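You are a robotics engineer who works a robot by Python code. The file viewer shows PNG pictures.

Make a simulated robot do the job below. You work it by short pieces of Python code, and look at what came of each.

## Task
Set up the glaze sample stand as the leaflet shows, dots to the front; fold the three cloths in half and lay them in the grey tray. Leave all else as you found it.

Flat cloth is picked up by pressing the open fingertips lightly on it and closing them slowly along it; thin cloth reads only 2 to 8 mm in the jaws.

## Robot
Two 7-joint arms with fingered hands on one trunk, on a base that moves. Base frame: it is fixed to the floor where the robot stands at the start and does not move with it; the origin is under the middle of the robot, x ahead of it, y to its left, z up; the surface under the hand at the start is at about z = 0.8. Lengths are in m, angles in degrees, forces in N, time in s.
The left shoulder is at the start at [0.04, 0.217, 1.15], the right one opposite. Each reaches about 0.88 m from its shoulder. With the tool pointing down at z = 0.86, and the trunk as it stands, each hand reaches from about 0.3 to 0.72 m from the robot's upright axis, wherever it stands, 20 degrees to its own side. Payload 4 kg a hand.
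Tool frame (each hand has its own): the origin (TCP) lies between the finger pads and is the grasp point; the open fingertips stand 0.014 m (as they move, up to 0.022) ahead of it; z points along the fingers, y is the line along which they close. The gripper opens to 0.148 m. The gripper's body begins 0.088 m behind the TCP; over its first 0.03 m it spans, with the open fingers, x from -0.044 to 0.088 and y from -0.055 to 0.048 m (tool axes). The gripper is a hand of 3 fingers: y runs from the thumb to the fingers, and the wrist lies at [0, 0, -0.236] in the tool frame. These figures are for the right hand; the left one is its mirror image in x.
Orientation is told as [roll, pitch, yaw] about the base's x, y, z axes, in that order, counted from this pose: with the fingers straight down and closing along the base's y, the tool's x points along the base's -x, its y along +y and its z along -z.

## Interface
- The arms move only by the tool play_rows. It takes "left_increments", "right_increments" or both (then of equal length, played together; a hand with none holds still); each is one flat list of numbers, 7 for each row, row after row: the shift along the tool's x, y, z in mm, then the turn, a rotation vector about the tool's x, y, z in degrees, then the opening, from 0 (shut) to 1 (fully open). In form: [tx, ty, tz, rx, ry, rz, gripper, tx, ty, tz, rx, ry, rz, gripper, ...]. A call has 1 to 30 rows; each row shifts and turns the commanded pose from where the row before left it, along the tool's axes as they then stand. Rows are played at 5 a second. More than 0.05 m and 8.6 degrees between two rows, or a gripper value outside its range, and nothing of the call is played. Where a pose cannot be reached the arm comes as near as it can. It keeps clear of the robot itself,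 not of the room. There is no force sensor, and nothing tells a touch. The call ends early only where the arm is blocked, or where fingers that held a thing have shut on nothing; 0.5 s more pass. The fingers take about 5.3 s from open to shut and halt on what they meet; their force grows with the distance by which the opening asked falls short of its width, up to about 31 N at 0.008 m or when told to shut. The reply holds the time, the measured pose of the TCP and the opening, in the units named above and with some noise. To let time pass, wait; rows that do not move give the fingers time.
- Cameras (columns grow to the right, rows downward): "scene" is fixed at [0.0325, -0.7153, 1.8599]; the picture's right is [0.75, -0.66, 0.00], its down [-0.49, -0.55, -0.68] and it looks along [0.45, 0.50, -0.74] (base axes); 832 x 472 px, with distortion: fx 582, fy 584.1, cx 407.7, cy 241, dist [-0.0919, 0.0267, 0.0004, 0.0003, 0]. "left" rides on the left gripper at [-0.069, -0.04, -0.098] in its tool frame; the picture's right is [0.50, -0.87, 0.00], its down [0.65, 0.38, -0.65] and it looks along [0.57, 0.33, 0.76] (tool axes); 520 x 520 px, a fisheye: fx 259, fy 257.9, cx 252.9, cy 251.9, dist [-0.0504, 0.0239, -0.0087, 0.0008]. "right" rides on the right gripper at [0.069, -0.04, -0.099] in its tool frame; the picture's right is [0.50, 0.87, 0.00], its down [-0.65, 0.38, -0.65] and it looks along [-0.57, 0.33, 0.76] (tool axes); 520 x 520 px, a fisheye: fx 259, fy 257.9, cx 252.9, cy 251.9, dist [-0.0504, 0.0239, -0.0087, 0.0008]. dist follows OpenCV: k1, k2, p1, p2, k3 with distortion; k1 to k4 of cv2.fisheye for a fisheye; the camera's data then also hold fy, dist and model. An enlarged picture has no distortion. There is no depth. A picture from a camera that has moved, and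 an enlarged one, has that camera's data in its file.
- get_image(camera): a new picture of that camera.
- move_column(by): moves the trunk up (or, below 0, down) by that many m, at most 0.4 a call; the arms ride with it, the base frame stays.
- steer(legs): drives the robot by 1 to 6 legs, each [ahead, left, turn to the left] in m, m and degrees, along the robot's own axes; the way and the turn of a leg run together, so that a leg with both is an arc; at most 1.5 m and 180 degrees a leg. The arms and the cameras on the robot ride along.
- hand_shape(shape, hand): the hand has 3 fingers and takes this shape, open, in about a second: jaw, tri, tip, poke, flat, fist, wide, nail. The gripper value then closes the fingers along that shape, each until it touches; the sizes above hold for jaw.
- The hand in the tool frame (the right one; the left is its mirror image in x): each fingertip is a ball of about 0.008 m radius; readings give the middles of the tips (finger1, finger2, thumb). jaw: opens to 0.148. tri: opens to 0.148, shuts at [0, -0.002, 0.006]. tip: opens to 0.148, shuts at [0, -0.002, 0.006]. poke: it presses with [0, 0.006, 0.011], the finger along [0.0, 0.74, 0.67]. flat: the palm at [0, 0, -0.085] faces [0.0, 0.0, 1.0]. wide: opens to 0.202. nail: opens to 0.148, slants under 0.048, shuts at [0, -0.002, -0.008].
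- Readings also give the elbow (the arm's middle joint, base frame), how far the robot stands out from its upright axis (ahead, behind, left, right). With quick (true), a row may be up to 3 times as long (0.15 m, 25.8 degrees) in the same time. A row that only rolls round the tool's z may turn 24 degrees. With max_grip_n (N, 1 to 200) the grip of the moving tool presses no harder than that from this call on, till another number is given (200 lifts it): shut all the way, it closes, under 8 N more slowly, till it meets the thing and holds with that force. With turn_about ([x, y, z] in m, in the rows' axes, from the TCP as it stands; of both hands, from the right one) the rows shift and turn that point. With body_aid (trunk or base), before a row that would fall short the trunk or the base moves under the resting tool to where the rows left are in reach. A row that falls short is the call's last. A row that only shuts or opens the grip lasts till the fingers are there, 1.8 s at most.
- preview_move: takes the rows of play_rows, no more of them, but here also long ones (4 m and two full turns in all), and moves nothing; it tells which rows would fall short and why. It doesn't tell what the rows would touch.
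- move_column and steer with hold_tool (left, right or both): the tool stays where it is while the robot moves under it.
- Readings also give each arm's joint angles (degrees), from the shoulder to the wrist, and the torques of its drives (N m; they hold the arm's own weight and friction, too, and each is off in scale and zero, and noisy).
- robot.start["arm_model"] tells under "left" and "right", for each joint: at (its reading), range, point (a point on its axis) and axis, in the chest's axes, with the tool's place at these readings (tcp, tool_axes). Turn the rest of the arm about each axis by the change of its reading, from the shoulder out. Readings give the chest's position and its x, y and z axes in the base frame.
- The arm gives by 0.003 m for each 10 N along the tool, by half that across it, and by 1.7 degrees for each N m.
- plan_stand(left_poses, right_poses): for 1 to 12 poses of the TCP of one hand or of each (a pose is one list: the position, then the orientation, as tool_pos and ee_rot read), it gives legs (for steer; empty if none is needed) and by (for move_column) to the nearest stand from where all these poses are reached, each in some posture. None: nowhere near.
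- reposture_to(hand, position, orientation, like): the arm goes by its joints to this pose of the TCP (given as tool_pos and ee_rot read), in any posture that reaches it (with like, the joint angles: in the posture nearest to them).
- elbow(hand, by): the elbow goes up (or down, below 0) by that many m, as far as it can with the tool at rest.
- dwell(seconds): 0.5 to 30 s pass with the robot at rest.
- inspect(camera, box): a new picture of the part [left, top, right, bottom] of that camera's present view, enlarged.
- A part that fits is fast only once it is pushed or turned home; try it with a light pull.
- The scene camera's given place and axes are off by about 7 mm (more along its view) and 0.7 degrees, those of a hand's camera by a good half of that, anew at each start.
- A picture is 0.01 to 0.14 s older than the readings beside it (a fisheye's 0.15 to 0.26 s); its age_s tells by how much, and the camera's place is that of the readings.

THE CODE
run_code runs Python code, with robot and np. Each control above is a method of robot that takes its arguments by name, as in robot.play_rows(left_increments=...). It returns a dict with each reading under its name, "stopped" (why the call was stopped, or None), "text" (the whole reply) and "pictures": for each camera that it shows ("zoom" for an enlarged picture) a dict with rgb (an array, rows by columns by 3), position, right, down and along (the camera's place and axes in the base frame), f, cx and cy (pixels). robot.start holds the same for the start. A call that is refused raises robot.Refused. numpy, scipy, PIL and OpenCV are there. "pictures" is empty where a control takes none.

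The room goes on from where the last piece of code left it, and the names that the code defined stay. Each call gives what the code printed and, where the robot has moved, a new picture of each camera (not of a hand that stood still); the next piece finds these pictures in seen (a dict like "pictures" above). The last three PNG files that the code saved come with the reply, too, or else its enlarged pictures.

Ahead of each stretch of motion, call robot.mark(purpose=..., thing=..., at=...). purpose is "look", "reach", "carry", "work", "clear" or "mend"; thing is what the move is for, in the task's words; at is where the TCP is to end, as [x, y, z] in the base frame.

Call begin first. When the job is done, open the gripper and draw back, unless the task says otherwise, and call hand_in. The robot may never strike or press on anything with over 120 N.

Request:
begin()

```text
The code runs in /workdir/runs/start0.
time: 0.0
left_tool_pos: [0.4189, 0.1714, 0.9954]
left_ee_rot: [0.1, 0.1, 0.1]
left_opening: 0.148
left_shape: jaw
left_fingertips: [[-0.0708, 0.0412, 0.0064], [0.0711, 0.0414, 0.0061], [-0.0003, -0.0823, 0.0062]]
left_joint angles: [96.3, 41.1, -81.6, 119.0, -122.0, 122.3, -53.2]
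left_joint torques: [22.95, -1.15, 6.24, -0.73, 0.07, -0.13, -0.13]
left_elbow: [0.332, 0.434, 1.187]
right_tool_pos: [0.4155, -0.1787, 1.0083]
right_ee_rot: [0.0, 0.1, 0.0]
right_opening: 0.148
right_shape: jaw
right_fingertips: [[0.0707, 0.0404, 0.0062], [-0.0714, 0.0407, 0.0056], [0.0001, -0.0817, 0.0061]]
right_joint angles: [93.8, 41.6, -75.5, 119.2, -126.1, 129.8, 122.3]
right_joint torques: [14.5, -2.4, 4.1, -1.56, 0.09, 0.53, 0.0]
right_elbow: [0.331, -0.438, 1.177]
trunk travel left (down, up): [-0.321, 0.185]
robot x, y, heading: [0.0001, 0.0037, 0.1]
stands out: [0.51, 0.28, 0.5, 0.51]
chest position: [0.0051, 0.0, 1.1492]
chest axes: [[1.0, 0.0, -0.0044], [0.0, 1.0, 0.0], [0.0044, 0.0, 1.0]]
at 0 s; pictures: scene, right, left
```

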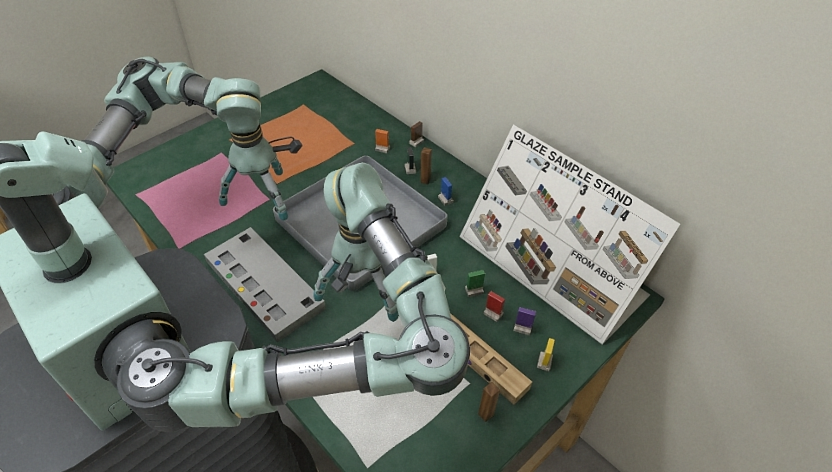

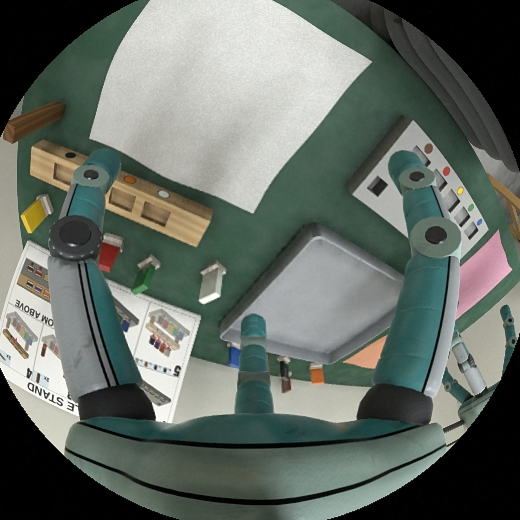

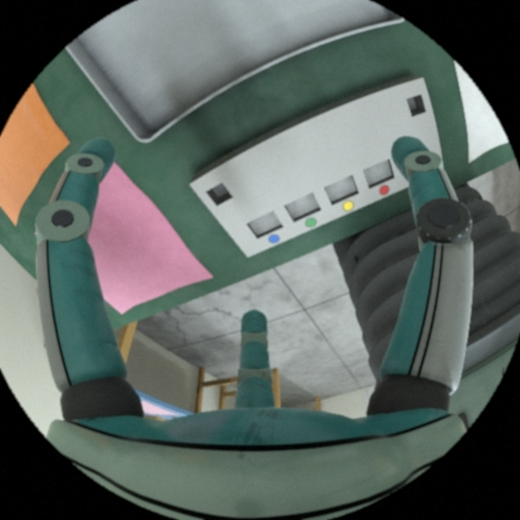

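```python
from PIL import Image
import json
print(robot.start.keys())
def save(p,name):
    Image.fromarray(p['rgb']).save(name)
for i,b in enumerate([[450,115,690,350],[460,130,580,260],[545,170,685,345]]):
    r=robot.inspect(camera='scene',box=b)
    print(r['text'])
    p=r['pictures']['zoom']; print(p['rgb'].shape, {k:v for k,v in p.items() if k!='rgb'})
    save(p,f'z{i}.png')
```

```text
dict_keys(['stopped', 'text', 'time', 'left_tool_pos', 'left_ee_rot', 'left_opening', 'left_shape', 'left_fingertips', 'left_joint angles', 'left_joint torques', 'left_elbow', 'right_tool_pos', 'right_ee_rot', 'right_opening', 'right_shape', 'right_fingertips', 'right_joint angles', 'right_joint torques', 'right_elbow', 'trunk travel left (down, up)', 'robot x, y, heading', 'stands out', 'chest position', 'chest axes', 'pictures', 'arm_model'])
1.97 times; it has an f, cx and cy of its own
(474, 832, 3) {'position': array([ 0.0325, -0.7153,  1.8599]), 'right': array([ 0.7471, -0.6647,  0.    ]), 'down': array([-0.4899, -0.5507, -0.6758]), 'along': array([ 0.4492,  0.5049, -0.7371]), 'f': 1148.6, 'cx': 88.5, 'cy': 254.1, 'age_s': 0.123}
3.61 times; it has an f, cx and cy of its own
(474, 832, 3) {'position': array([ 0.0325, -0.7153,  1.8599]), 'right': array([ 0.7471, -0.6647,  0.    ]), 'down': array([-0.4899, -0.5507, -0.6758]), 'along': array([ 0.4492,  0.5049, -0.7371]), 'f': 2103.9, 'cx': 6.5, 'cy': 404.5, 'age_s': 0.123}
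2.66 times; it has an f, cx and cy of its own
(474, 832, 3) {'position': array([ 0.0325, -0.7153,  1.8599]), 'right': array([ 0.7471, -0.6647,  0.    ]), 'down': array([-0.4899, -0.5507, -0.6758]), 'along': array([ 0.4492,  0.5049, -0.7371]), 'f': 1545.9, 'cx': -144.0, 'cy': 192.1, 'age_s': 0.123}
at 0 s; pictures: z0.png, z1.png, z2.png
```

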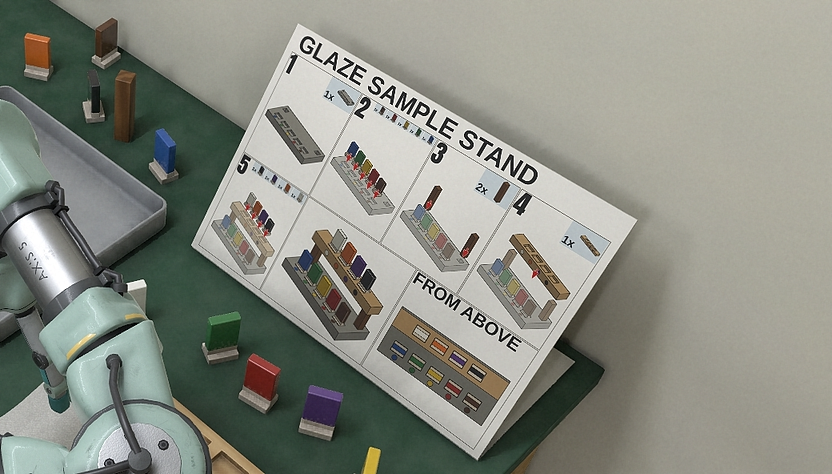

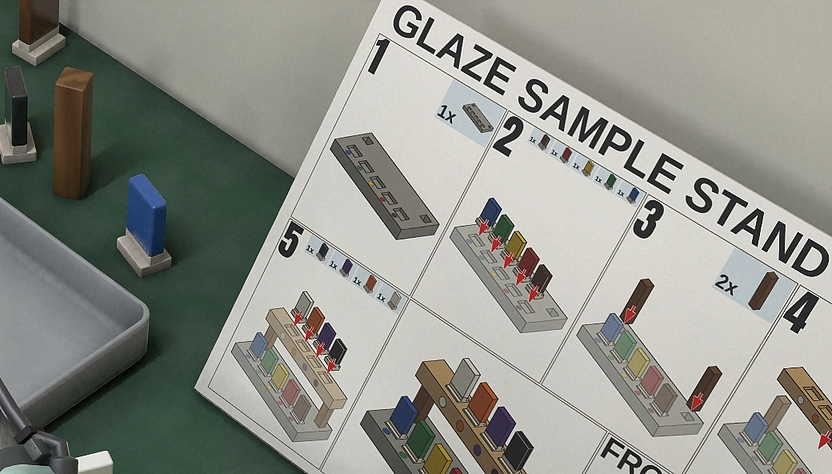

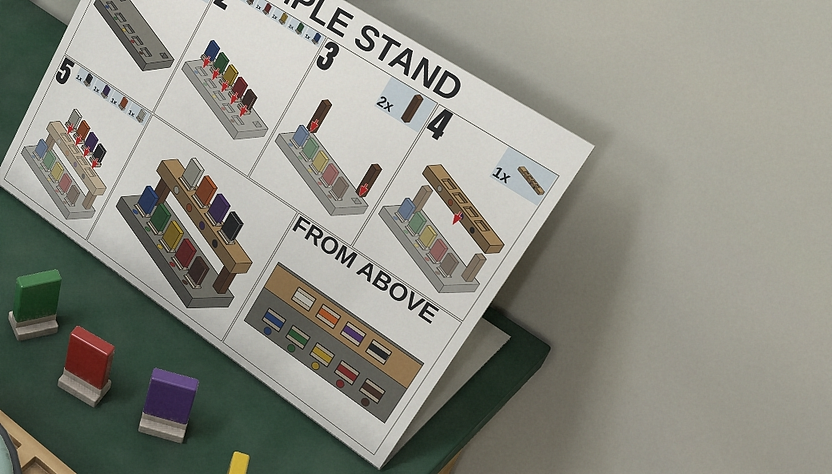

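```python
Z={}
def zoom(cam,b,name,show=True):
    r=robot.inspect(camera=cam,box=b)
    p=r['pictures']['zoom']; Z[name]=p
    if show: save(p,name+'.png')
    print(name,r['text'],p['rgb'].shape)
    return p
zoom('scene',[495,215,635,295],'a');zoom('scene',[530,250,670,330],'b');zoom('scene',[515,150,655,230],'c')
```

```text
a 5.82 times; it has an f, cx and cy of its own (474, 832, 3)
b 5.75 times; it has an f, cx and cy of its own (474, 832, 3)
c 5.77 times; it has an f, cx and cy of its own (474, 832, 3)
at 0 s; pictures: a.png, b.png, c.png
```

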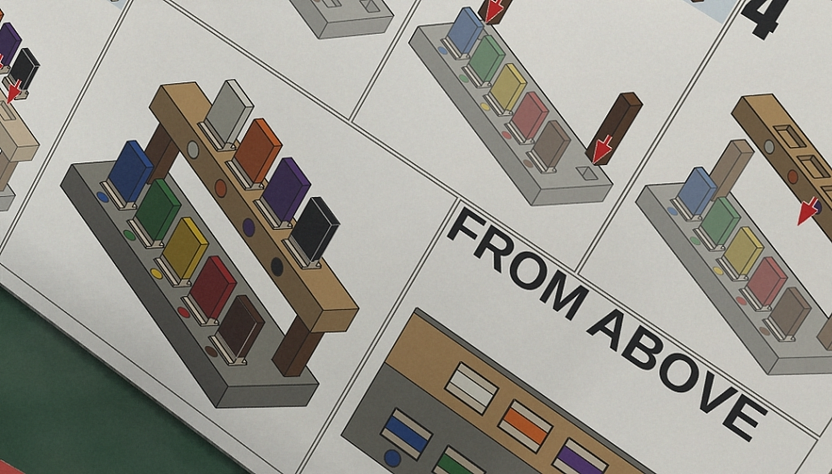

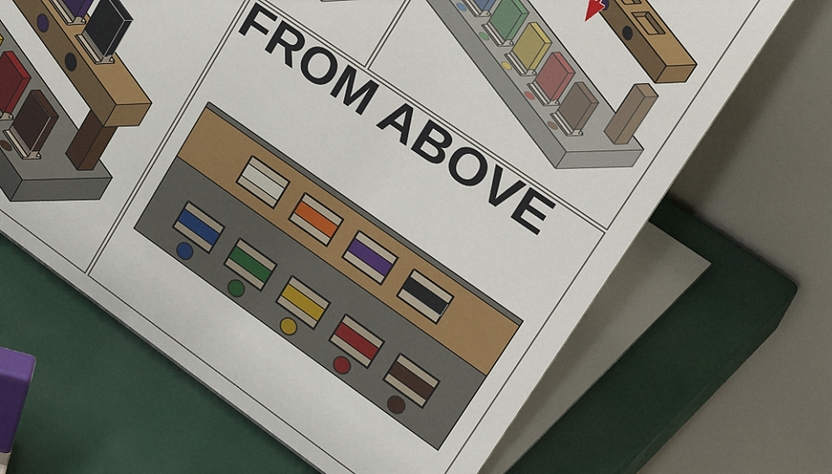

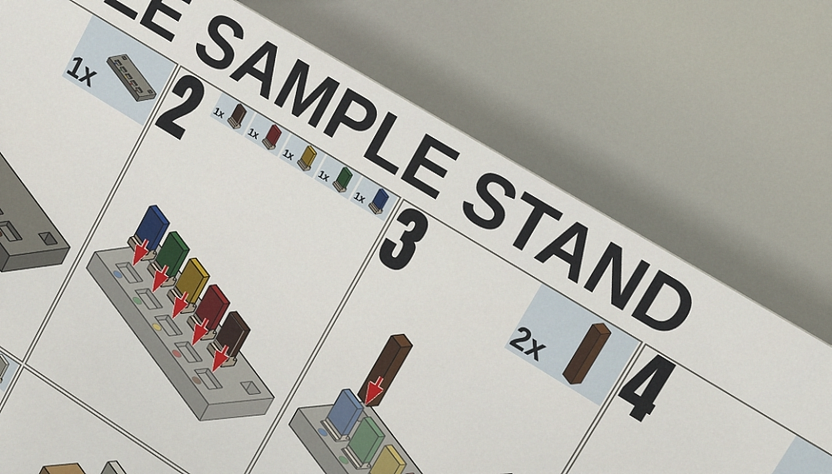

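```python
zoom('scene',[195,220,345,340],'base');zoom('scene',[350,110,490,210],'tl');zoom('scene',[415,255,575,380],'tr')
```

```text
base 3.90 times; it has an f, cx and cy of its own (474, 832, 3)
tl 4.71 times; it has an f, cx and cy of its own (474, 832, 3)
tr 3.75 times; it has an f, cx and cy of its own (474, 832, 3)
at 0 s; pictures: base.png, tl.png, tr.png
```

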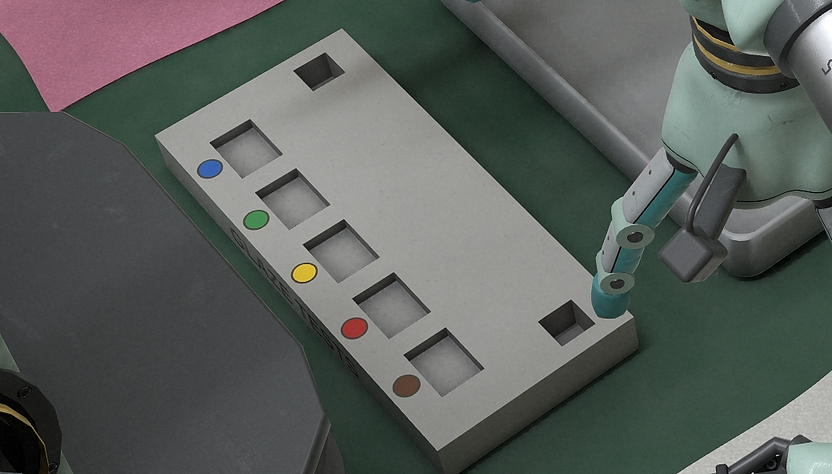

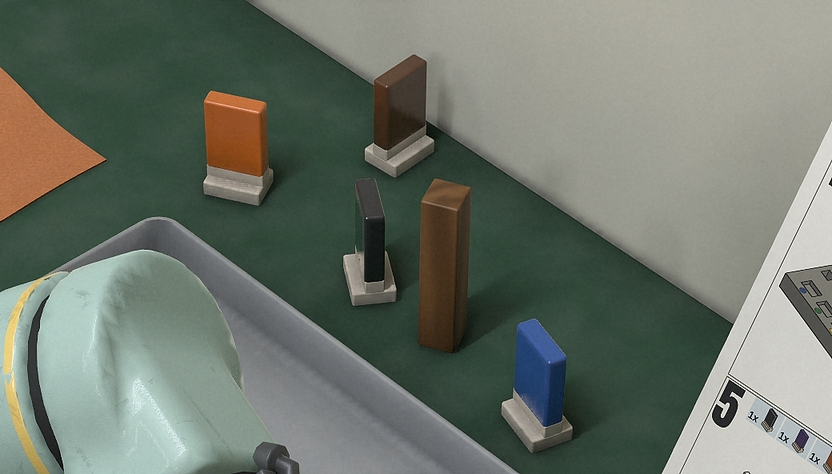

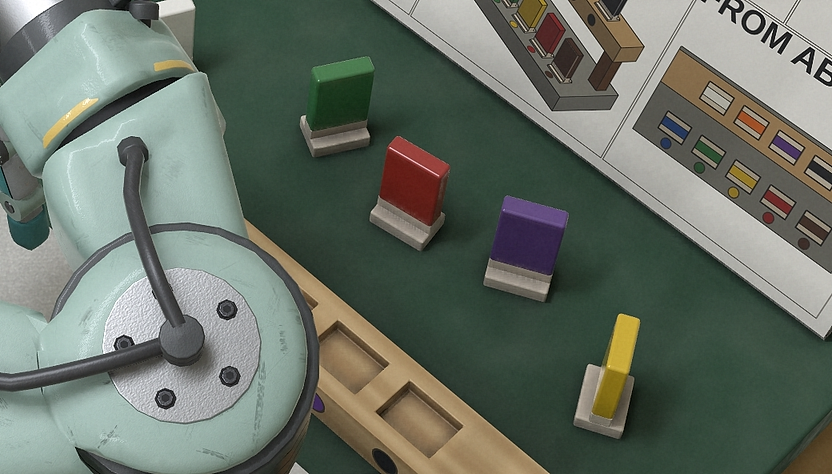

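```python
zoom('scene',[430,310,570,430],'shelf');zoom('right',[0,80,240,320],'r1');zoom('right',[190,280,370,420],'r2')
```

```text
shelf 3.87 times; it has an f, cx and cy of its own (474, 832, 3)
r1 0.77 times; it has an f, cx and cy of its own (520, 520, 3)
r2 2.22 times; it has an f, cx and cy of its own (520, 520, 3)
at 0 s; pictures: shelf.png, r1.png, r2.png
```

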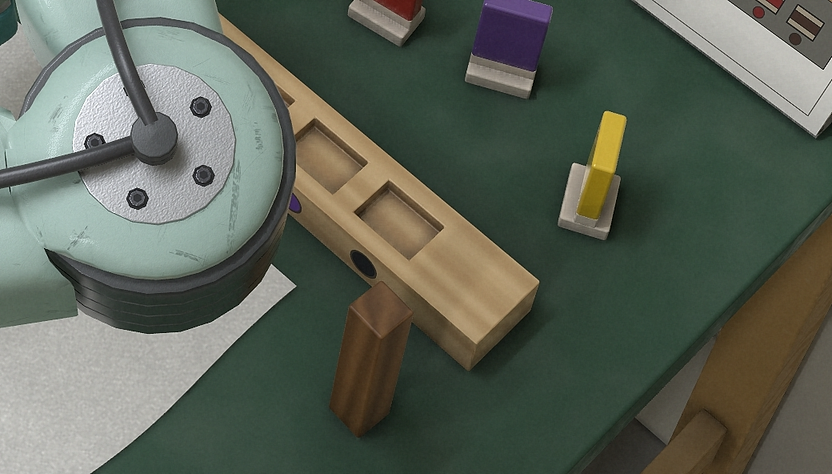

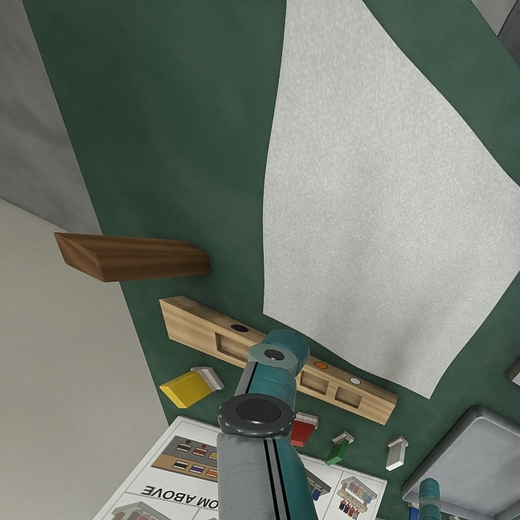

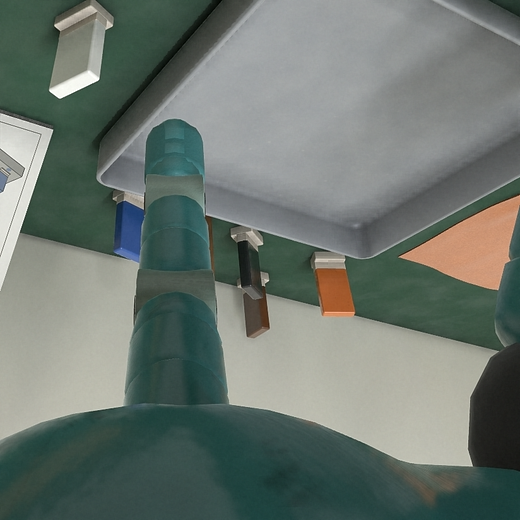

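```python
zoom('scene',[120,90,370,260],'cl');zoom('scene',[290,290,490,472],'cw');zoom('left',[170,50,460,280],'l1')
print(robot.start['arm_model'])
```

```text
cl 2.72 times; it has an f, cx and cy of its own (474, 832, 3)
cw 2.56 times; it has an f, cx and cy of its own (474, 832, 3)
l1 0.77 times; it has an f, cx and cy of its own (520, 520, 3)
{'left': {'at': [96.34, 41.12, -81.62, 118.95, -122.02, 122.26, -53.21], 'range': [[-66.0, 170.0], [-23.0, 147.0], [-147.0, 147.0], [2.0, 144.0], [-164.0, 164.0], [-164.0, 164.0], [-172.0, 172.0]], 'point': [[0.0349, 0.1465, 0.001], [0.0349, 0.2166, 0.001], [0.1169, 0.2887, 0.0104], [0.3272, 0.4344, 0.0392], [0.3728, 0.3546, 0.058], [0.4084, 0.1713, 0.0864], [0.4088, 0.1713, 0.0314]], 'axis': [[0.0, -1.0, 0.0], [-0.1148, 0.0, 0.9934], [-0.7484, -0.6576, -0.0865], [0.2089, -0.1099, -0.9717], [-0.1886, 0.9705, -0.1503], [0.5143, 0.6934, 0.5046], [-0.0071, -0.0011, 1.0]], 'slides': [False, False, False, False, False, False, False], 'tcp': [0.4101, 0.1715, -0.1493], 'tool_axes': [[-1.0, -0.0011, -0.0071], [-0.0011, 1.0, 0.0011], [0.0071, 0.0011, -1.0]]}, 'right': {'at': [93.78, 41.65, -75.48, 119.25, -126.07, 129.83, 122.33], 'range': [[-66.0, 170.0], [-23.0, 147.0], [-147.0, 147.0], [2.0, 144.0], [-164.0, 164.0], [-164.0, 164.0], [-172.0, 172.0]], 'point': [[0.0349, -0.1464, 0.001], [0.0349, -0.2165, 0.001], [0.1166, -0.2893, 0.0068], [0.3259, -0.4375, 0.0291], [0.3707, -0.3593, 0.0554], [0.4047, -0.1788, 0.0993], [0.4051, -0.1787, 0.0443]], 'axis': [[0.0, -1.0, 0.0], [0.0704, 0.0, -0.9975], [0.7454, -0.6646, 0.0526], [-0.2344, -0.1873, 0.9539], [0.1803, 0.9559, 0.232], [-0.4589, 0.732, -0.5035], [0.008, 0.0005, -1.0]], 'slides': [False, False, False, False, False, False, False], 'tcp': [0.4066, -0.1787, -0.1364], 'tool_axes': [[-1.0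, 0.0003, -0.008], [0.0003, 1.0, 0.0005], [0.008, 0.0005, -1.0]]}}
at 0 s; pictures: cl.png, cw.png, l1.png
```

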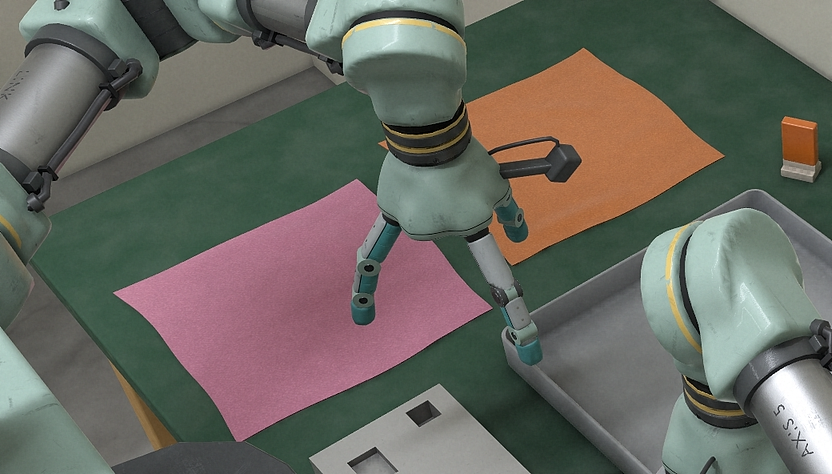

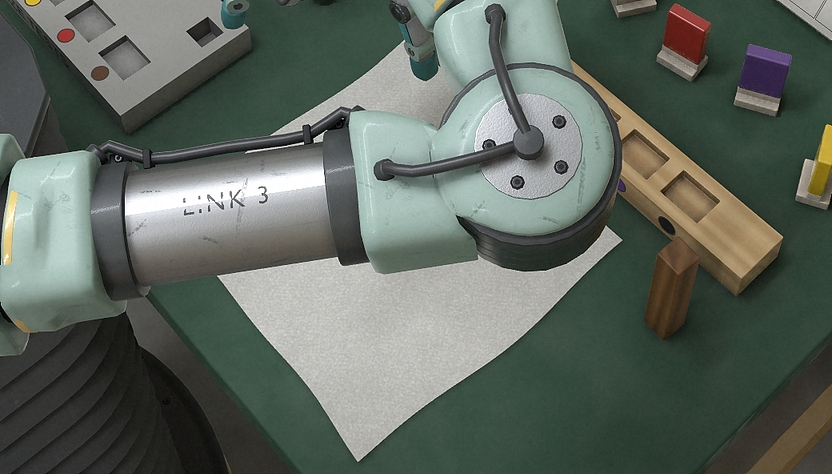

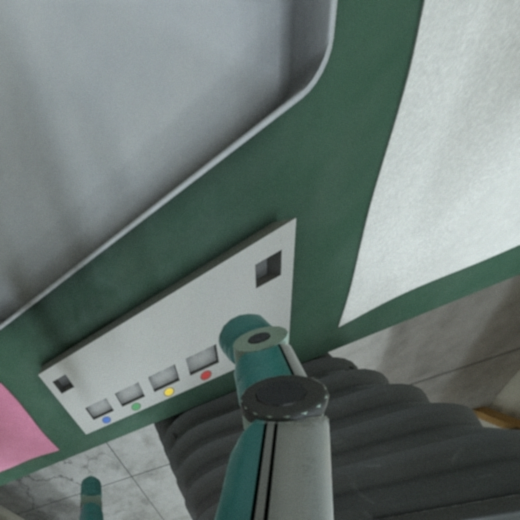

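```python
import cv2
from scipy.spatial.transform import Rotation as Rot
S0=robot.start['pictures']
for c,p in S0.items(): print(c,{k:v for k,v in p.items() if k!='rgb'})
def axes(p): return np.array([p['right'],p['down'],p['along']],float).T
def ray_cam(p,uv):
    uv=np.array(uv,float).reshape(-1,1,2)
    K=np.array([[p['f'],0,p['cx']],[0,p.get('fy',p['f']),p['cy']],[0,0,1.]])
    if 'dist' in p and p.get('dist') is not None:
        d=np.array(p['dist'],float)
        if len(d)==4:
            xd=(uv[:,0,0]-K[0,2])/K[0,0]; yd=(uv[:,0,1]-K[1,2])/K[1,1]
            rd=np.hypot(xd,yd); th=rd.copy()
            for _ in range(20):
                f=th*(1+d[0]*th**2+d[1]*th**4+d[2]*th**6+d[3]*th**8)-rd
                df=1+3*d[0]*th**2+5*d[1]*th**4+7*d[2]*th**6+9*d[3]*th**8
                th-=f/df
            s=np.sin(th)/np.maximum(rd,1e-9)
            return np.stack([xd*s,yd*s,np.cos(th)],1)
        n=cv2.undistortPoints(uv,K,d).reshape(-1,2)
    else:
        n=np.stack([(uv[:,0,0]-K[0,2])/K[0,0],(uv[:,0,1]-K[1,2])/K[1,1]],1)
    v=np.c_[n,np.ones(len(n))]
    return v/np.linalg.norm(v,axis=1,keepdims=True)
def ray(p,uv):
    v=ray_cam(p,uv)@axes(p).T
    return v/np.linalg.norm(v,axis=1,keepdims=True)
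def onz(p,uv,z):
    v=ray(p,uv); o=np.array(p['position'],float)
    return o+v*((z-o[2])/v[:,2])[:,None]
def proj(p,P):
    P=np.array(P,float).reshape(-1,3)
    c=(P-np.array(p['position']))@np.linalg.inv(axes(p)).T
    fx=p['f'];fy=p.get('fy',fx)
    if p.get('dist') is not None:
        d=np.array(p['dist'],float)
        if len(d)==4:
            r=np.hypot(c[:,0],c[:,1]); th=np.arctan2(r,c[:,2])
            td=th*(1+d[0]*th**2+d[1]*th**4+d[2]*th**6+d[3]*th**8)
            s=td/np.maximum(r,1e-12)
            return np.stack([c[:,0]*s*fx+p['cx'],c[:,1]*s*fy+p['cy']],1)
        K=np.array([[fx,0,p['cx']],[0,fy,p['cy']],[0,0,1.]])
        return cv2.projectPoints(c,np.zeros(3),np.zeros(3),K,d)[0].reshape(-1,2)
    return np.stack([c[:,0]/c[:,2]*fx+p['cx'],c[:,1]/c[:,2]*fy+p['cy']],1)
def tri(obs):
    A=np.zeros((3,3));b=np.zeros(3)
    for p,uv in obs:
        v=ray(p,uv)[0];M=np.eye(3)-np.outer(v,v);A+=M;b+=M@np.array(p['position'])
    X=np.linalg.solve(A,b)
    return X,[np.round(proj(p,X)[0]-np.array(uv),1) for p,uv in obs]
np.set_printoptions(precision=4,suppress=True,linewidth=160)
for n,a,l,r in [('blue',(209.5,168.5),(274,239),(481,223)),('green',(256.5,219.5),(311,222.5),(471.5,207.5)),('yellow',(304,272.5),(348,206),(460,191)),('red',(354.5,328),(384,190),(446,171))]:
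    print(n,tri([(Z['base'],a),(S0['left'],l),(S0['right'],r)]), tri([(S0['left'],l),(S0['right'],r)]))
print({k:v for k,v in Z['r1'].items() if k!='rgb'})
print('white cloth corners',tri([(S0['right'],(254,212.5)),(S0['left'],(456,61))]))
print(tri([(S0['right'],(91,137)),(Z['cw'],(622,239))]))
print(tri([(S0['right'],(372,62)),(Z['l1'],(339,326))]))
print(tri([(S0['left'],(214,277)),(Z['cl'],(237,442))]))
```

```text
scene {'position': array([ 0.0325, -0.7153,  1.8599]), 'right': array([ 0.7471, -0.6647,  0.    ]), 'down': array([-0.4899, -0.5507, -0.6758]), 'along': array([ 0.4492,  0.5049, -0.7371]), 'f': 582.0, 'cx': 407.7, 'cy': 241.0, 'fy': 584.1, 'dist': array([-0.0919,  0.0267,  0.0004,  0.0003,  0.    ]), 'model': 'radial', 'age_s': 0.123}
right {'position': array([ 0.3472, -0.2175,  1.1083]), 'right': array([-0.4993,  0.8664,  0.0023]), 'down': array([0.6569, 0.3768, 0.6531]), 'along': array([ 0.565 ,  0.3277, -0.7573]), 'f': 259.0, 'cx': 252.9, 'cy': 251.9, 'fy': 257.9, 'dist': array([-0.0504,  0.0239, -0.0087,  0.0008]), 'model': 'fisheye', 'age_s': 0.181}
left {'position': array([0.4895, 0.1312, 1.0933]), 'right': array([-4.993e-01, -8.665e-01, -4.000e-04]), 'down': array([-0.6537,  0.3764,  0.6566]), 'along': array([-0.5687,  0.328 , -0.7543]), 'f': 259.0, 'cx': 252.9, 'cy': 251.9, 'fy': 257.9, 'dist': array([-0.0504,  0.0239, -0.0087,  0.0008]), 'model': 'fisheye', 'age_s': 0.194}
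blue (array([0.2866, 0.2213, 0.832 ]), [array([19.2,  6.3]), array([-3.5,  9.1]), array([-0.5, -1.5])]) (array([0.2934, 0.2121, 0.8358]), [array([0.6, 4.8]), array([-3., -0.])])
green (array([0.2876, 0.1671, 0.8321]), [array([20.6,  7.7]), array([-3.3,  9.1]), array([-0. , -0.4])]) (array([0.2932, 0.1597, 0.8336]), [array([0.5, 4.4]), array([-2.9,  0.1])])
yellow (array([0.2888, 0.1144, 0.8328]), [array([22.4,  6.9]), array([-3.1,  9.1]), array([ 0.4, -0.1])]) (array([0.2943, 0.1078, 0.8335]), [array([0.4, 4.1]), array([-2.9,  0.3])])
red (array([0.2895, 0.0614, 0.8335]), [array([22.6,  6.5]), array([-2.6,  9.1]), array([0.4, 0.8])]) (array([0.2943, 0.0556, 0.8332]), [array([0.4, 4.4]), array([-3.4,  0.6])])
{'position': array([ 0.3472, -0.2175,  1.1083]), 'right': array([-0.4993,  0.8664,  0.0023]), 'down': array([0.6569, 0.3768, 0.6531]), 'along': array([ 0.565 ,  0.3277, -0.7573]), 'f': 200.0, 'cx': 428.8, 'cy': 428.8, 'age_s': 0.181}
white cloth corners (array([ 0.4573, -0.119 ,  0.8438]), [array([ 24.5, -14.8]), array([  6.9, -21.8])])
(array([ 0.5019, -0.3709,  0.8174]), [array([-0.9,  2.5]), array([-2.7,  3.6])])
(array([ 0.2584, -0.1161,  0.8064]), [array([-4.9,  2.1]), array([-1.2,  5.8])])
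(array([0.2392, 0.36  , 0.794 ]), [array([-3.2,  5.4]), array([8.9, 9.1])])
at 0 s; pictures: none, as the robot has not moved
```

```python
def ortho(p,x0,x1,y0,y1,z,res,grid=None):
    # up = +x, left = +y
    xs=np.arange(x1,x0,-res); ys=np.arange(y1,y0,-res)
    X,Y=np.meshgrid(xs,ys,indexing='ij')
    P=np.stack([X.ravel(),Y.ravel(),np.full(X.size,z)],1)
    uv=proj(p,P).astype(np.float32)
    im=cv2.remap(p['rgb'],uv[:,0].reshape(X.shape),uv[:,1].reshape(X.shape),cv2.INTER_CUBIC)
    if grid:
        for x in np.arange(np.ceil(x0/grid)*grid,x1,grid):
            r=int(round((x1-x)/res)); ov=im.copy(); cv2.line(ov,(0,r),(im.shape[1],r),(255,255,0),1); im=cv2.addWeighted(ov,.35,im,.65,0); cv2.putText(im,f'{x:.2f}',(2,r-2),0,.4,(255,255,0),1)
        for y in np.arange(np.ceil(y0/grid)*grid,y1,grid):
            c=int(round((y1-y)/res)); ov=im.copy(); cv2.line(ov,(c,0),(c,im.shape[0]),(255,255,0),1); im=cv2.addWeighted(ov,.35,im,.65,0); cv2.putText(im,f'{y:.2f}',(c+2,12),0,.4,(255,255,0),1)
    return im
Image.fromarray(ortho(S0['scene'],0.1,1.0,-0.7,0.8,0.80,0.0012,0.1)).save('o.png')
b=Z['base']
print(onz(b,[(155,134),(343,29),(633,317),(438,451)],0.83))
print(onz(b,[(210,143),(250,120),(283,154),(243,178)],0.83))
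print(onz(b,[(404,355),(446,328),(484,368),(443,397)],0.83))
print(onz(b,[(293,69),(326,52),(345,72),(313,90)],0.83))
print(onz(b,[(538,322),(572,299),(595,323),(560,346)],0.83))
print(onz(b,[(638,350)],0.80))
t=Z['tr']
print(onz(t,[(484,286),(545,302),(549,290)],0.80), onz(t,[(505,196),(569,211)],0.865))
print(onz(t,[(574,425),(621,439),(633,388)],0.80))
```

```text
[[ 0.2701  0.2813  0.83  ]
 [ 0.401   0.2823  0.83  ]
 [ 0.4043 -0.021   0.83  ]
 [ 0.2737 -0.0238  0.83  ]]
[[0.2912 0.2529 0.83  ]
 [0.3185 0.2533 0.83  ]
 [0.3195 0.2161 0.83  ]
 [0.2922 0.2153 0.83  ]]
[[0.2941 0.0421 0.83  ]
 [0.3216 0.0423 0.83  ]
 [0.3223 0.0053 0.83  ]
 [0.2948 0.004  0.83  ]]
[[0.3598 0.273  0.83  ]
 [0.3826 0.272  0.83  ]
 [0.3825 0.2494 0.83  ]
 [0.3599 0.2494 0.83  ]]
[[ 0.3624  0.0116  0.83  ]
 [ 0.386   0.0121  0.83  ]
 [ 0.3859 -0.0103  0.83  ]
 [ 0.3622 -0.0103  0.83  ]]
[[ 0.4034 -0.0217  0.8   ]]
[[ 0.6745 -0.3402  0.8   ]
 [ 0.6924 -0.3707  0.8   ]
 [ 0.7004 -0.3669  0.8   ]] [[ 0.6892 -0.3313  0.865 ]
 [ 0.708  -0.3617  0.865 ]]
[[ 0.6428 -0.4333  0.8   ]
 [ 0.6553 -0.4559  0.8   ]
 [ 0.6854 -0.4401  0.8   ]]
at 0 s; pictures: o.png
```

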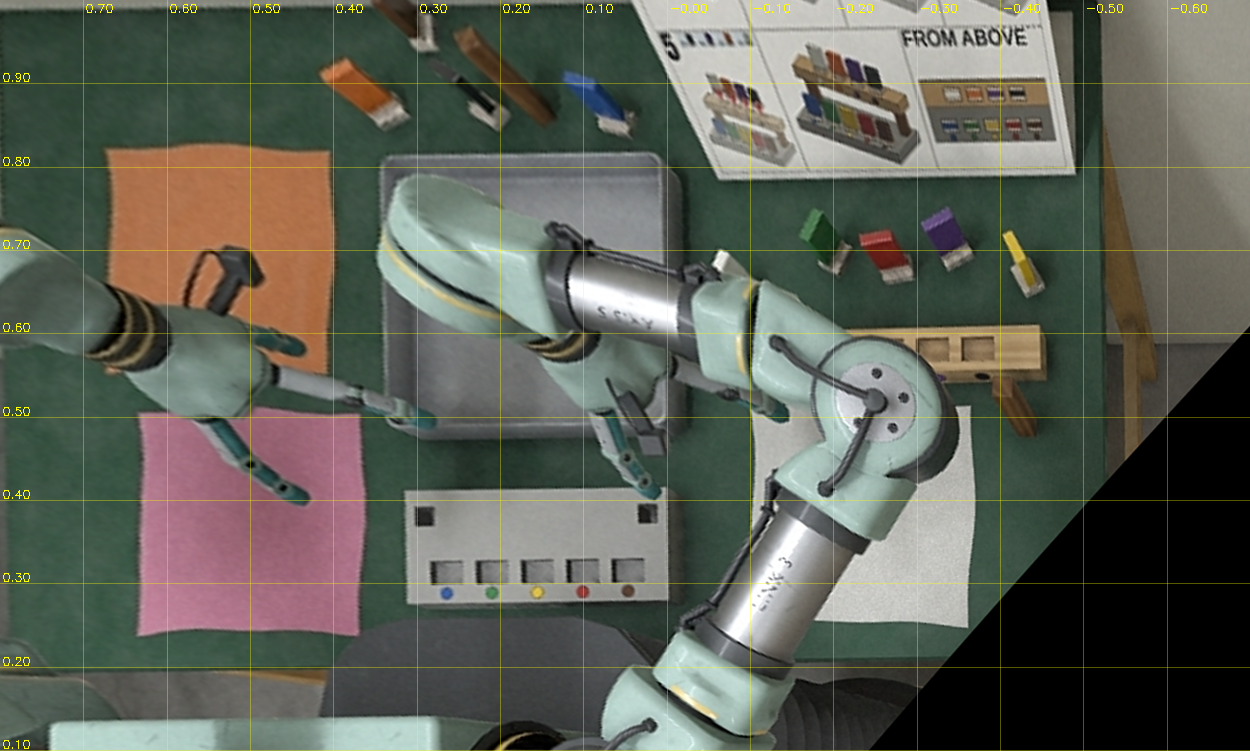

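```python
zoom('scene',[0,180,400,472],'body');zoom('right',[330,0,520,190],'rb');zoom('left',[280,170,500,400],'lb')
for name,pos in [('brown',[0.95,0.29,0.855]),('blue',[0.85,0.06,0.855]),('orange',[0.86,0.33,0.855])]:
    for pitch in [0,-30,-45,-60,-75]:
        try:
            r=robot.plan_stand(left_poses=[pos+[0,pitch,0]])
            print(name,pitch,{k:v for k,v in r.items() if k in('legs','by')}, r['text'][:200])
        except Exception as e: print(name,pitch,e)
```

```text
body 1.55 times; it has an f, cx and cy of its own (474, 832, 3)
rb 1.06 times; it has an f, cx and cy of its own (520, 520, 3)
lb 0.75 times; it has an f, cx and cy of its own (520, 520, 3)
brown 0 {'legs': None, 'by': None} legs: None
by: None
brown -30 {'legs': None, 'by': None} legs: None
by: None
brown -45 {'legs': [[0.0, 0.15, 0.0], [0.0, 0.0, -60.0]], 'by': -0.2} legs: [[0.0, 0.15, 0.0], [0.0, 0.0, -60.0]]
by: -0.2
brown -60 {'legs': [[0.0, 0.15, 0.0], [0.0, 0.0, -60.0]], 'by': -0.2} legs: [[0.0, 0.15, 0.0], [0.0, 0.0, -60.0]]
by: -0.2
brown -75 {'legs': [[0.0, 0.15, 0.0], [0.0, 0.0, -60.0]], 'by': -0.2} legs: [[0.0, 0.15, 0.0], [0.0, 0.0, -60.0]]
by: -0.2
blue 0 {'legs': None, 'by': None} legs: None
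by: None
blue -30 {'legs': [[0.0, 0.0, -60.0]], 'by': -0.2} legs: [[0.0, 0.0, -60.0]]
by: -0.2
blue -45 {'legs': [[0.0, 0.0, -60.0]], 'by': -0.2} legs: [[0.0, 0.0, -60.0]]
by: -0.2
blue -60 {'legs': [[0.0, 0.0, -30.0]], 'by': -0.2} legs: [[0.0, 0.0, -30.0]]
by: -0.2
blue -75 {'legs': [[0.075, -0.075, 0.0]], 'by': -0.2} legs: [[0.075, -0.075, 0.0]]
by: -0.2
orange 0 {'legs': None, 'by': None} legs: None
by: None
orange -30 {'legs': [[0.0, 0.225, 0.0], [0.0, 0.0, -60.0]], 'by': -0.2} legs: [[0.0, 0.225, 0.0], [0.0, 0.0, -60.0]]
by: -0.2
orange -45 {'legs': [[0.0, 0.075, 0.0], [0.0, 0.0, -60.0]], 'by': -0.2} legs: [[0.0, 0.075, 0.0], [0.0, 0.0, -60.0]]
by: -0.2
orange -60 {'legs': [[0.0, 0.075, 0.0], [0.0, 0.0, -30.0]], 'by': -0.2} legs: [[0.0, 0.075, 0.0], [0.0, 0.0, -30.0]]
by: -0.2
orange -75 {'legs': [[0.075, 0.075, 0.0]], 'by': -0.2} legs: [[0.075, 0.075, 0.0]]
by: -0.2
at 0 s; pictures: scene, body.png, rb.png, lb.png
```

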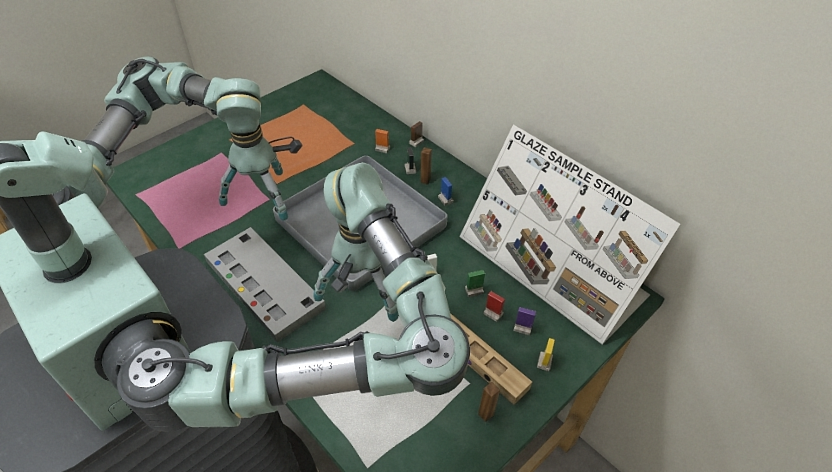

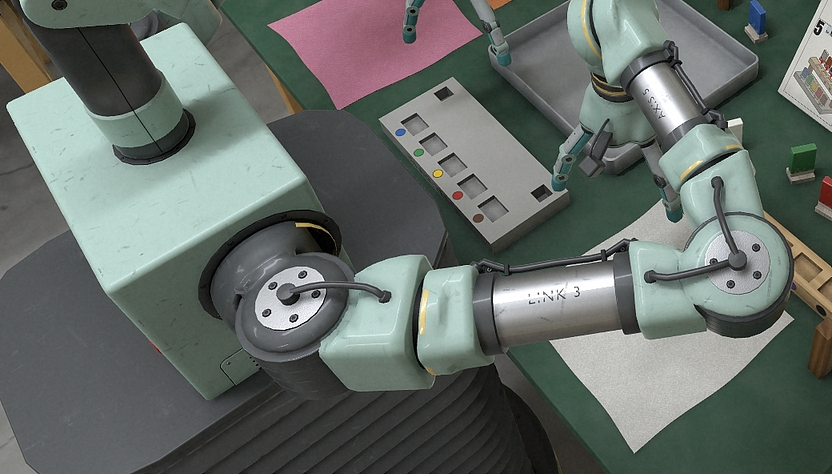

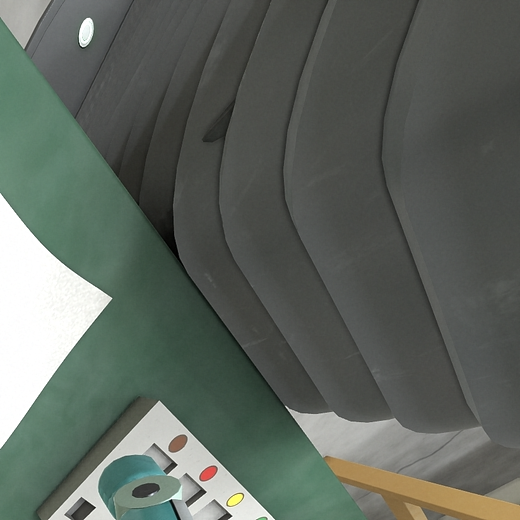

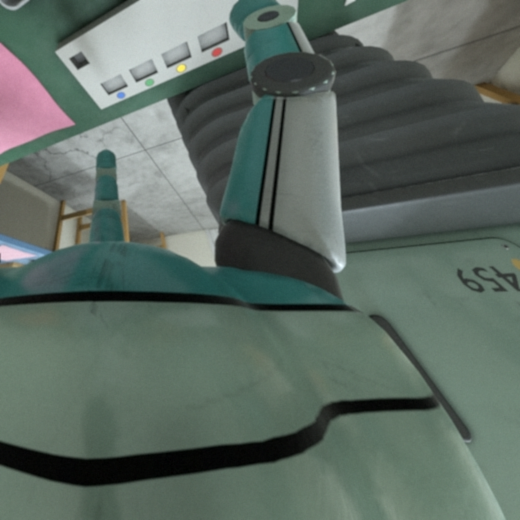

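```python
print('table edge scene',onz(Z['body'],[(270,60),(300,108),(520,365),(620,470)],0.8))
print('table edge right',onz(Z['rb'],[(0,20),(100,150),(175,252),(290,405),(370,510)],0.8))
print('table edge left',onz(Z['lb'],[(0,166),(80,134),(168,98),(340,32)],0.8))
pl=[(268,124),(300,111),(345,111),(378,124),(425,185),(447,227),(440,262),(0,280),(20,258),(0,400),(25,460)]
for z in [0.95,1.0,1.05]:
    print(z);print(onz(Z['body'],pl,z))
print('chest top',onz(Z['body'],[(8,103),(185,22),(305,180),(108,290)],1.25))
# bellows silhouettes
for uv in [(168,98),(190,165),(215,230)]:
    v=ray(Z['lb'],uv)[0];o=Z['lb']['position']
    print('L',uv,[np.round(o+v*(x-o[0])/v[0],3) for x in (0.2,0.15,0.1)])
for uv in [(300,412),(350,421),(420,432),(500,447),(175,250),(222,215),(286,190),(385,170)]:
    v=ray(Z['rb'],uv)[0];o=Z['rb']['position']
    print('R',uv,[np.round(o+v*(x-o[0])/v[0],3) for x in (0.2,0.15,0.1)])
```

```text
table edge scene [[ 0.2048  0.5474  0.8   ]
 [ 0.1947  0.4129  0.8   ]
 [ 0.2097 -0.181   0.8   ]
 [ 0.2229 -0.3665  0.8   ]]
table edge right [[ 0.2123 -0.2514  0.8   ]
 [ 0.2112 -0.1728  0.8   ]
 [ 0.2112 -0.0914  0.8   ]
 [ 0.2102  0.0948  0.8   ]
 [ 0.2084  0.3069  0.8   ]]
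table edge left [[ 0.2189  0.6229  0.8   ]
 [ 0.2198  0.3532  0.8   ]
 [ 0.2225  0.1433  0.8   ]
 [ 0.2176 -0.1224  0.8   ]]
0.95
[[ 0.1271  0.2545  0.95  ]
 [ 0.1694  0.2481  0.95  ]
 [ 0.2149  0.2076  0.95  ]
 [ 0.237   0.1567  0.95  ]
 [ 0.2319  0.0252  0.95  ]
 [ 0.2193 -0.0486  0.95  ]
 [ 0.1873 -0.0862  0.95  ]
 [-0.2058  0.2312  0.95  ]
 [-0.1801  0.248   0.95  ]
 [-0.2452  0.0733  0.95  ]
 [-0.2436 -0.0117  0.95  ]]
1.0
[[ 0.1219  0.2012  1.    ]
 [ 0.1618  0.1951  1.    ]
 [ 0.2049  0.1568  1.    ]
 [ 0.2258  0.1088  1.    ]
 [ 0.2209 -0.0155  1.    ]
 [ 0.2091 -0.0852  1.    ]
 [ 0.1788 -0.1207  1.    ]
 [-0.1927  0.1792  1.    ]
 [-0.1684  0.1951  1.    ]
 [-0.23    0.03    1.    ]
 [-0.2284 -0.0503  1.    ]]
1.05
[[ 0.1167  0.1479  1.05  ]
 [ 0.1543  0.1422  1.05  ]
 [ 0.1949  0.1061  1.05  ]
 [ 0.2145  0.0609  1.05  ]
 [ 0.21   -0.0562  1.05  ]
 [ 0.1988 -0.1219  1.05  ]
 [ 0.1703 -0.1553  1.05  ]
 [-0.1796  0.1272  1.05  ]
 [-0.1567  0.1422  1.05  ]
 [-0.2147 -0.0133  1.05  ]
 [-0.2132 -0.089   1.05  ]]
chest top [[-0.0711  0.1173  1.25  ]
 [ 0.0911  0.119   1.25  ]
 [ 0.0928 -0.1466  1.25  ]
 [-0.0676 -0.1457  1.25  ]]
L (168, 98) [array([0.2  , 0.144, 0.775]), array([0.15 , 0.147, 0.72 ]), array([0.1  , 0.149, 0.666])]
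L (190, 165) [array([0.2  , 0.15 , 0.933]), array([0.15 , 0.153, 0.905]), array([0.1  , 0.156, 0.877])]
L (215, 230) [array([0.2  , 0.149, 1.018]), array([0.15 , 0.152, 1.005]), array([0.1  , 0.155, 0.993])]
R (300, 412) [array([0.2  , 0.129, 0.783]), array([0.15 , 0.246, 0.672]), array([0.1  , 0.364, 0.561])]
R (350, 421) [array([0.2  , 0.13 , 0.825]), array([0.15 , 0.248, 0.729]), array([0.1  , 0.366, 0.633])]
R (420, 432) [array([0.2  , 0.13 , 0.872]), array([0.15 , 0.248, 0.791]), array([0.1  , 0.366, 0.711])]
R (500, 447) [array([0.2  , 0.132, 0.91 ]), array([0.15 , 0.251, 0.843]), array([0.1  , 0.37 , 0.776])]
R (175, 250) [array([ 0.2  , -0.082,  0.776]), array([ 0.15 , -0.037,  0.663]), array([0.1  , 0.009, 0.55 ])]
R (222, 215) [array([ 0.2  , -0.092,  0.827]), array([ 0.15 , -0.049,  0.731]), array([ 0.1  , -0.007,  0.636])]
R (286, 190) [array([ 0.2  , -0.089,  0.866]), array([ 0.15 , -0.046,  0.784]), array([ 0.1  , -0.002,  0.702])]
R (385, 170) [array([ 0.2  , -0.079,  0.904]), array([ 0.15 , -0.032,  0.835]), array([0.1  , 0.015, 0.766])]
at 0 s; pictures: none, as the robot has not moved
```

```python
import time
t0=time.time()
for pos in [[0.70,0.217,0.86],[0.74,0.217,0.86],[0.78,0.217,0.86],[0.82,0.217,0.86],[0.86,0.217,0.86],[0.9,0.217,0.86]]:
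    r=robot.plan_stand(left_poses=[pos+[0,0,0]]); print('L',pos,r['legs'],r['by'])
    r=robot.plan_stand(left_poses=[pos+[0,0,0]],right_poses=[[pos[0],-0.217,0.86,0,0,0]]); print('  both',pos,r['legs'],r['by'])
print(time.time()-t0)
```

```text
L [0.7, 0.217, 0.86] [[0.0, 0.075, 0.0], [0.0, 0.0, -60.0]] -0.2
  both [0.7, 0.217, 0.86] [[0.075, 0.0, 0.0]] -0.2
L [0.74, 0.217, 0.86] [[0.0, 0.225, 0.0], [0.0, 0.0, -90.0]] 0.0
  both [0.74, 0.217, 0.86] None None
L [0.78, 0.217, 0.86] [[0.0, 0.075, 0.0], [0.0, 0.0, -60.0]] -0.2
  both [0.78, 0.217, 0.86] None None
L [0.82, 0.217, 0.86] None None
  both [0.82, 0.217, 0.86] None None
L [0.86, 0.217, 0.86] None None
  both [0.86, 0.217, 0.86] None None
L [0.9, 0.217, 0.86] None None
  both [0.9, 0.217, 0.86] None None
2.766948938369751
at 0 s; pictures: scene
```

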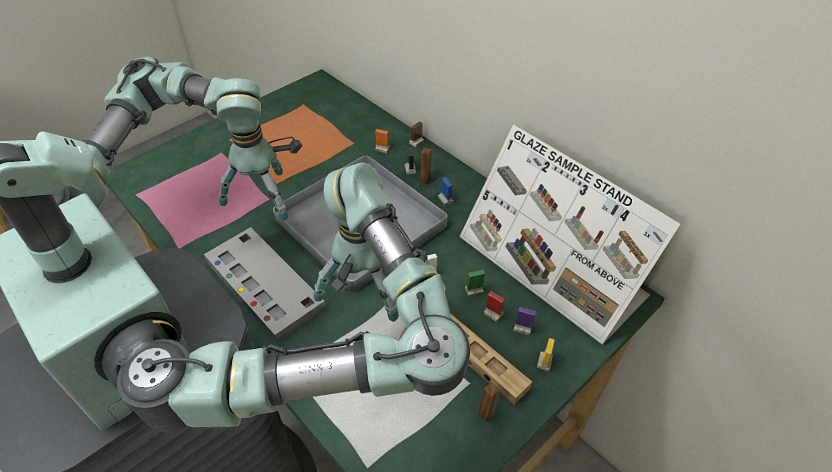

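```python
def zoom_at(cam,P,half=40,name='t',ref=None,show=False):
    ref=ref or S0[cam]
    u,v=proj(ref,P)[0]
    W,H=ref['rgb'].shape[1],ref['rgb'].shape[0]
    hw=half*W/H
    b=[int(round(x)) for x in (max(0,u-hw),max(0,v-half),min(W,u+hw),min(H,v+half))]
    p=robot.inspect(camera=cam,box=b)['pictures']['zoom']; Z[name]=p
    if show: save(p,name+'.png')
    return p
rough=dict(blue=(0.85,0.06),postL=(0.86,0.145),black=(0.86,0.215),orange=(0.86,0.33),brown=(0.95,0.29),green=(0.68,-0.2),red=(0.67,-0.28),purple=(0.69,-0.35),yellow=(0.66,-0.44),postR=(0.485,-0.43))
ims=[]
for n,(x,y) in rough.items():
    p=zoom_at('scene',[x,y,0.835],36,'s_'+n)
    u,v=proj(p,[x,y,0.835])[0].astype(int)
    c=p['rgb'][max(0,v-140):v+140,u-100:u+100]
    ims.append(cv2.resize(c,(400,560),interpolation=cv2.INTER_CUBIC)); print(n,p['f'],u,v,c.shape)
Image.fromarray(np.hstack(ims[:4])).save('m1.png');Image.fromarray(np.hstack(ims[4:7])).save('m2.png');Image.fromarray(np.hstack(ims[7:])).save('m3.png')
```

```text
blue 3794.0 413 238 (280, 200, 3)
postL 3818.4 415 239 (280, 200, 3)
black 3794.0 417 236 (280, 200, 3)
orange 3786.3 419 235 (280, 200, 3)
brown 3786.3 417 238 (280, 200, 3)
green 3791.4 414 235 (280, 200, 3)
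red 3776.1 414 234 (280, 200, 3)
purple 3750.7 410 232 (280, 200, 3)
yellow 3720.6 414 234 (280, 200, 3)
postR 3711.3 412 232 (280, 200, 3)
at 0 s; pictures: m1.png, m2.png, m3.png
```

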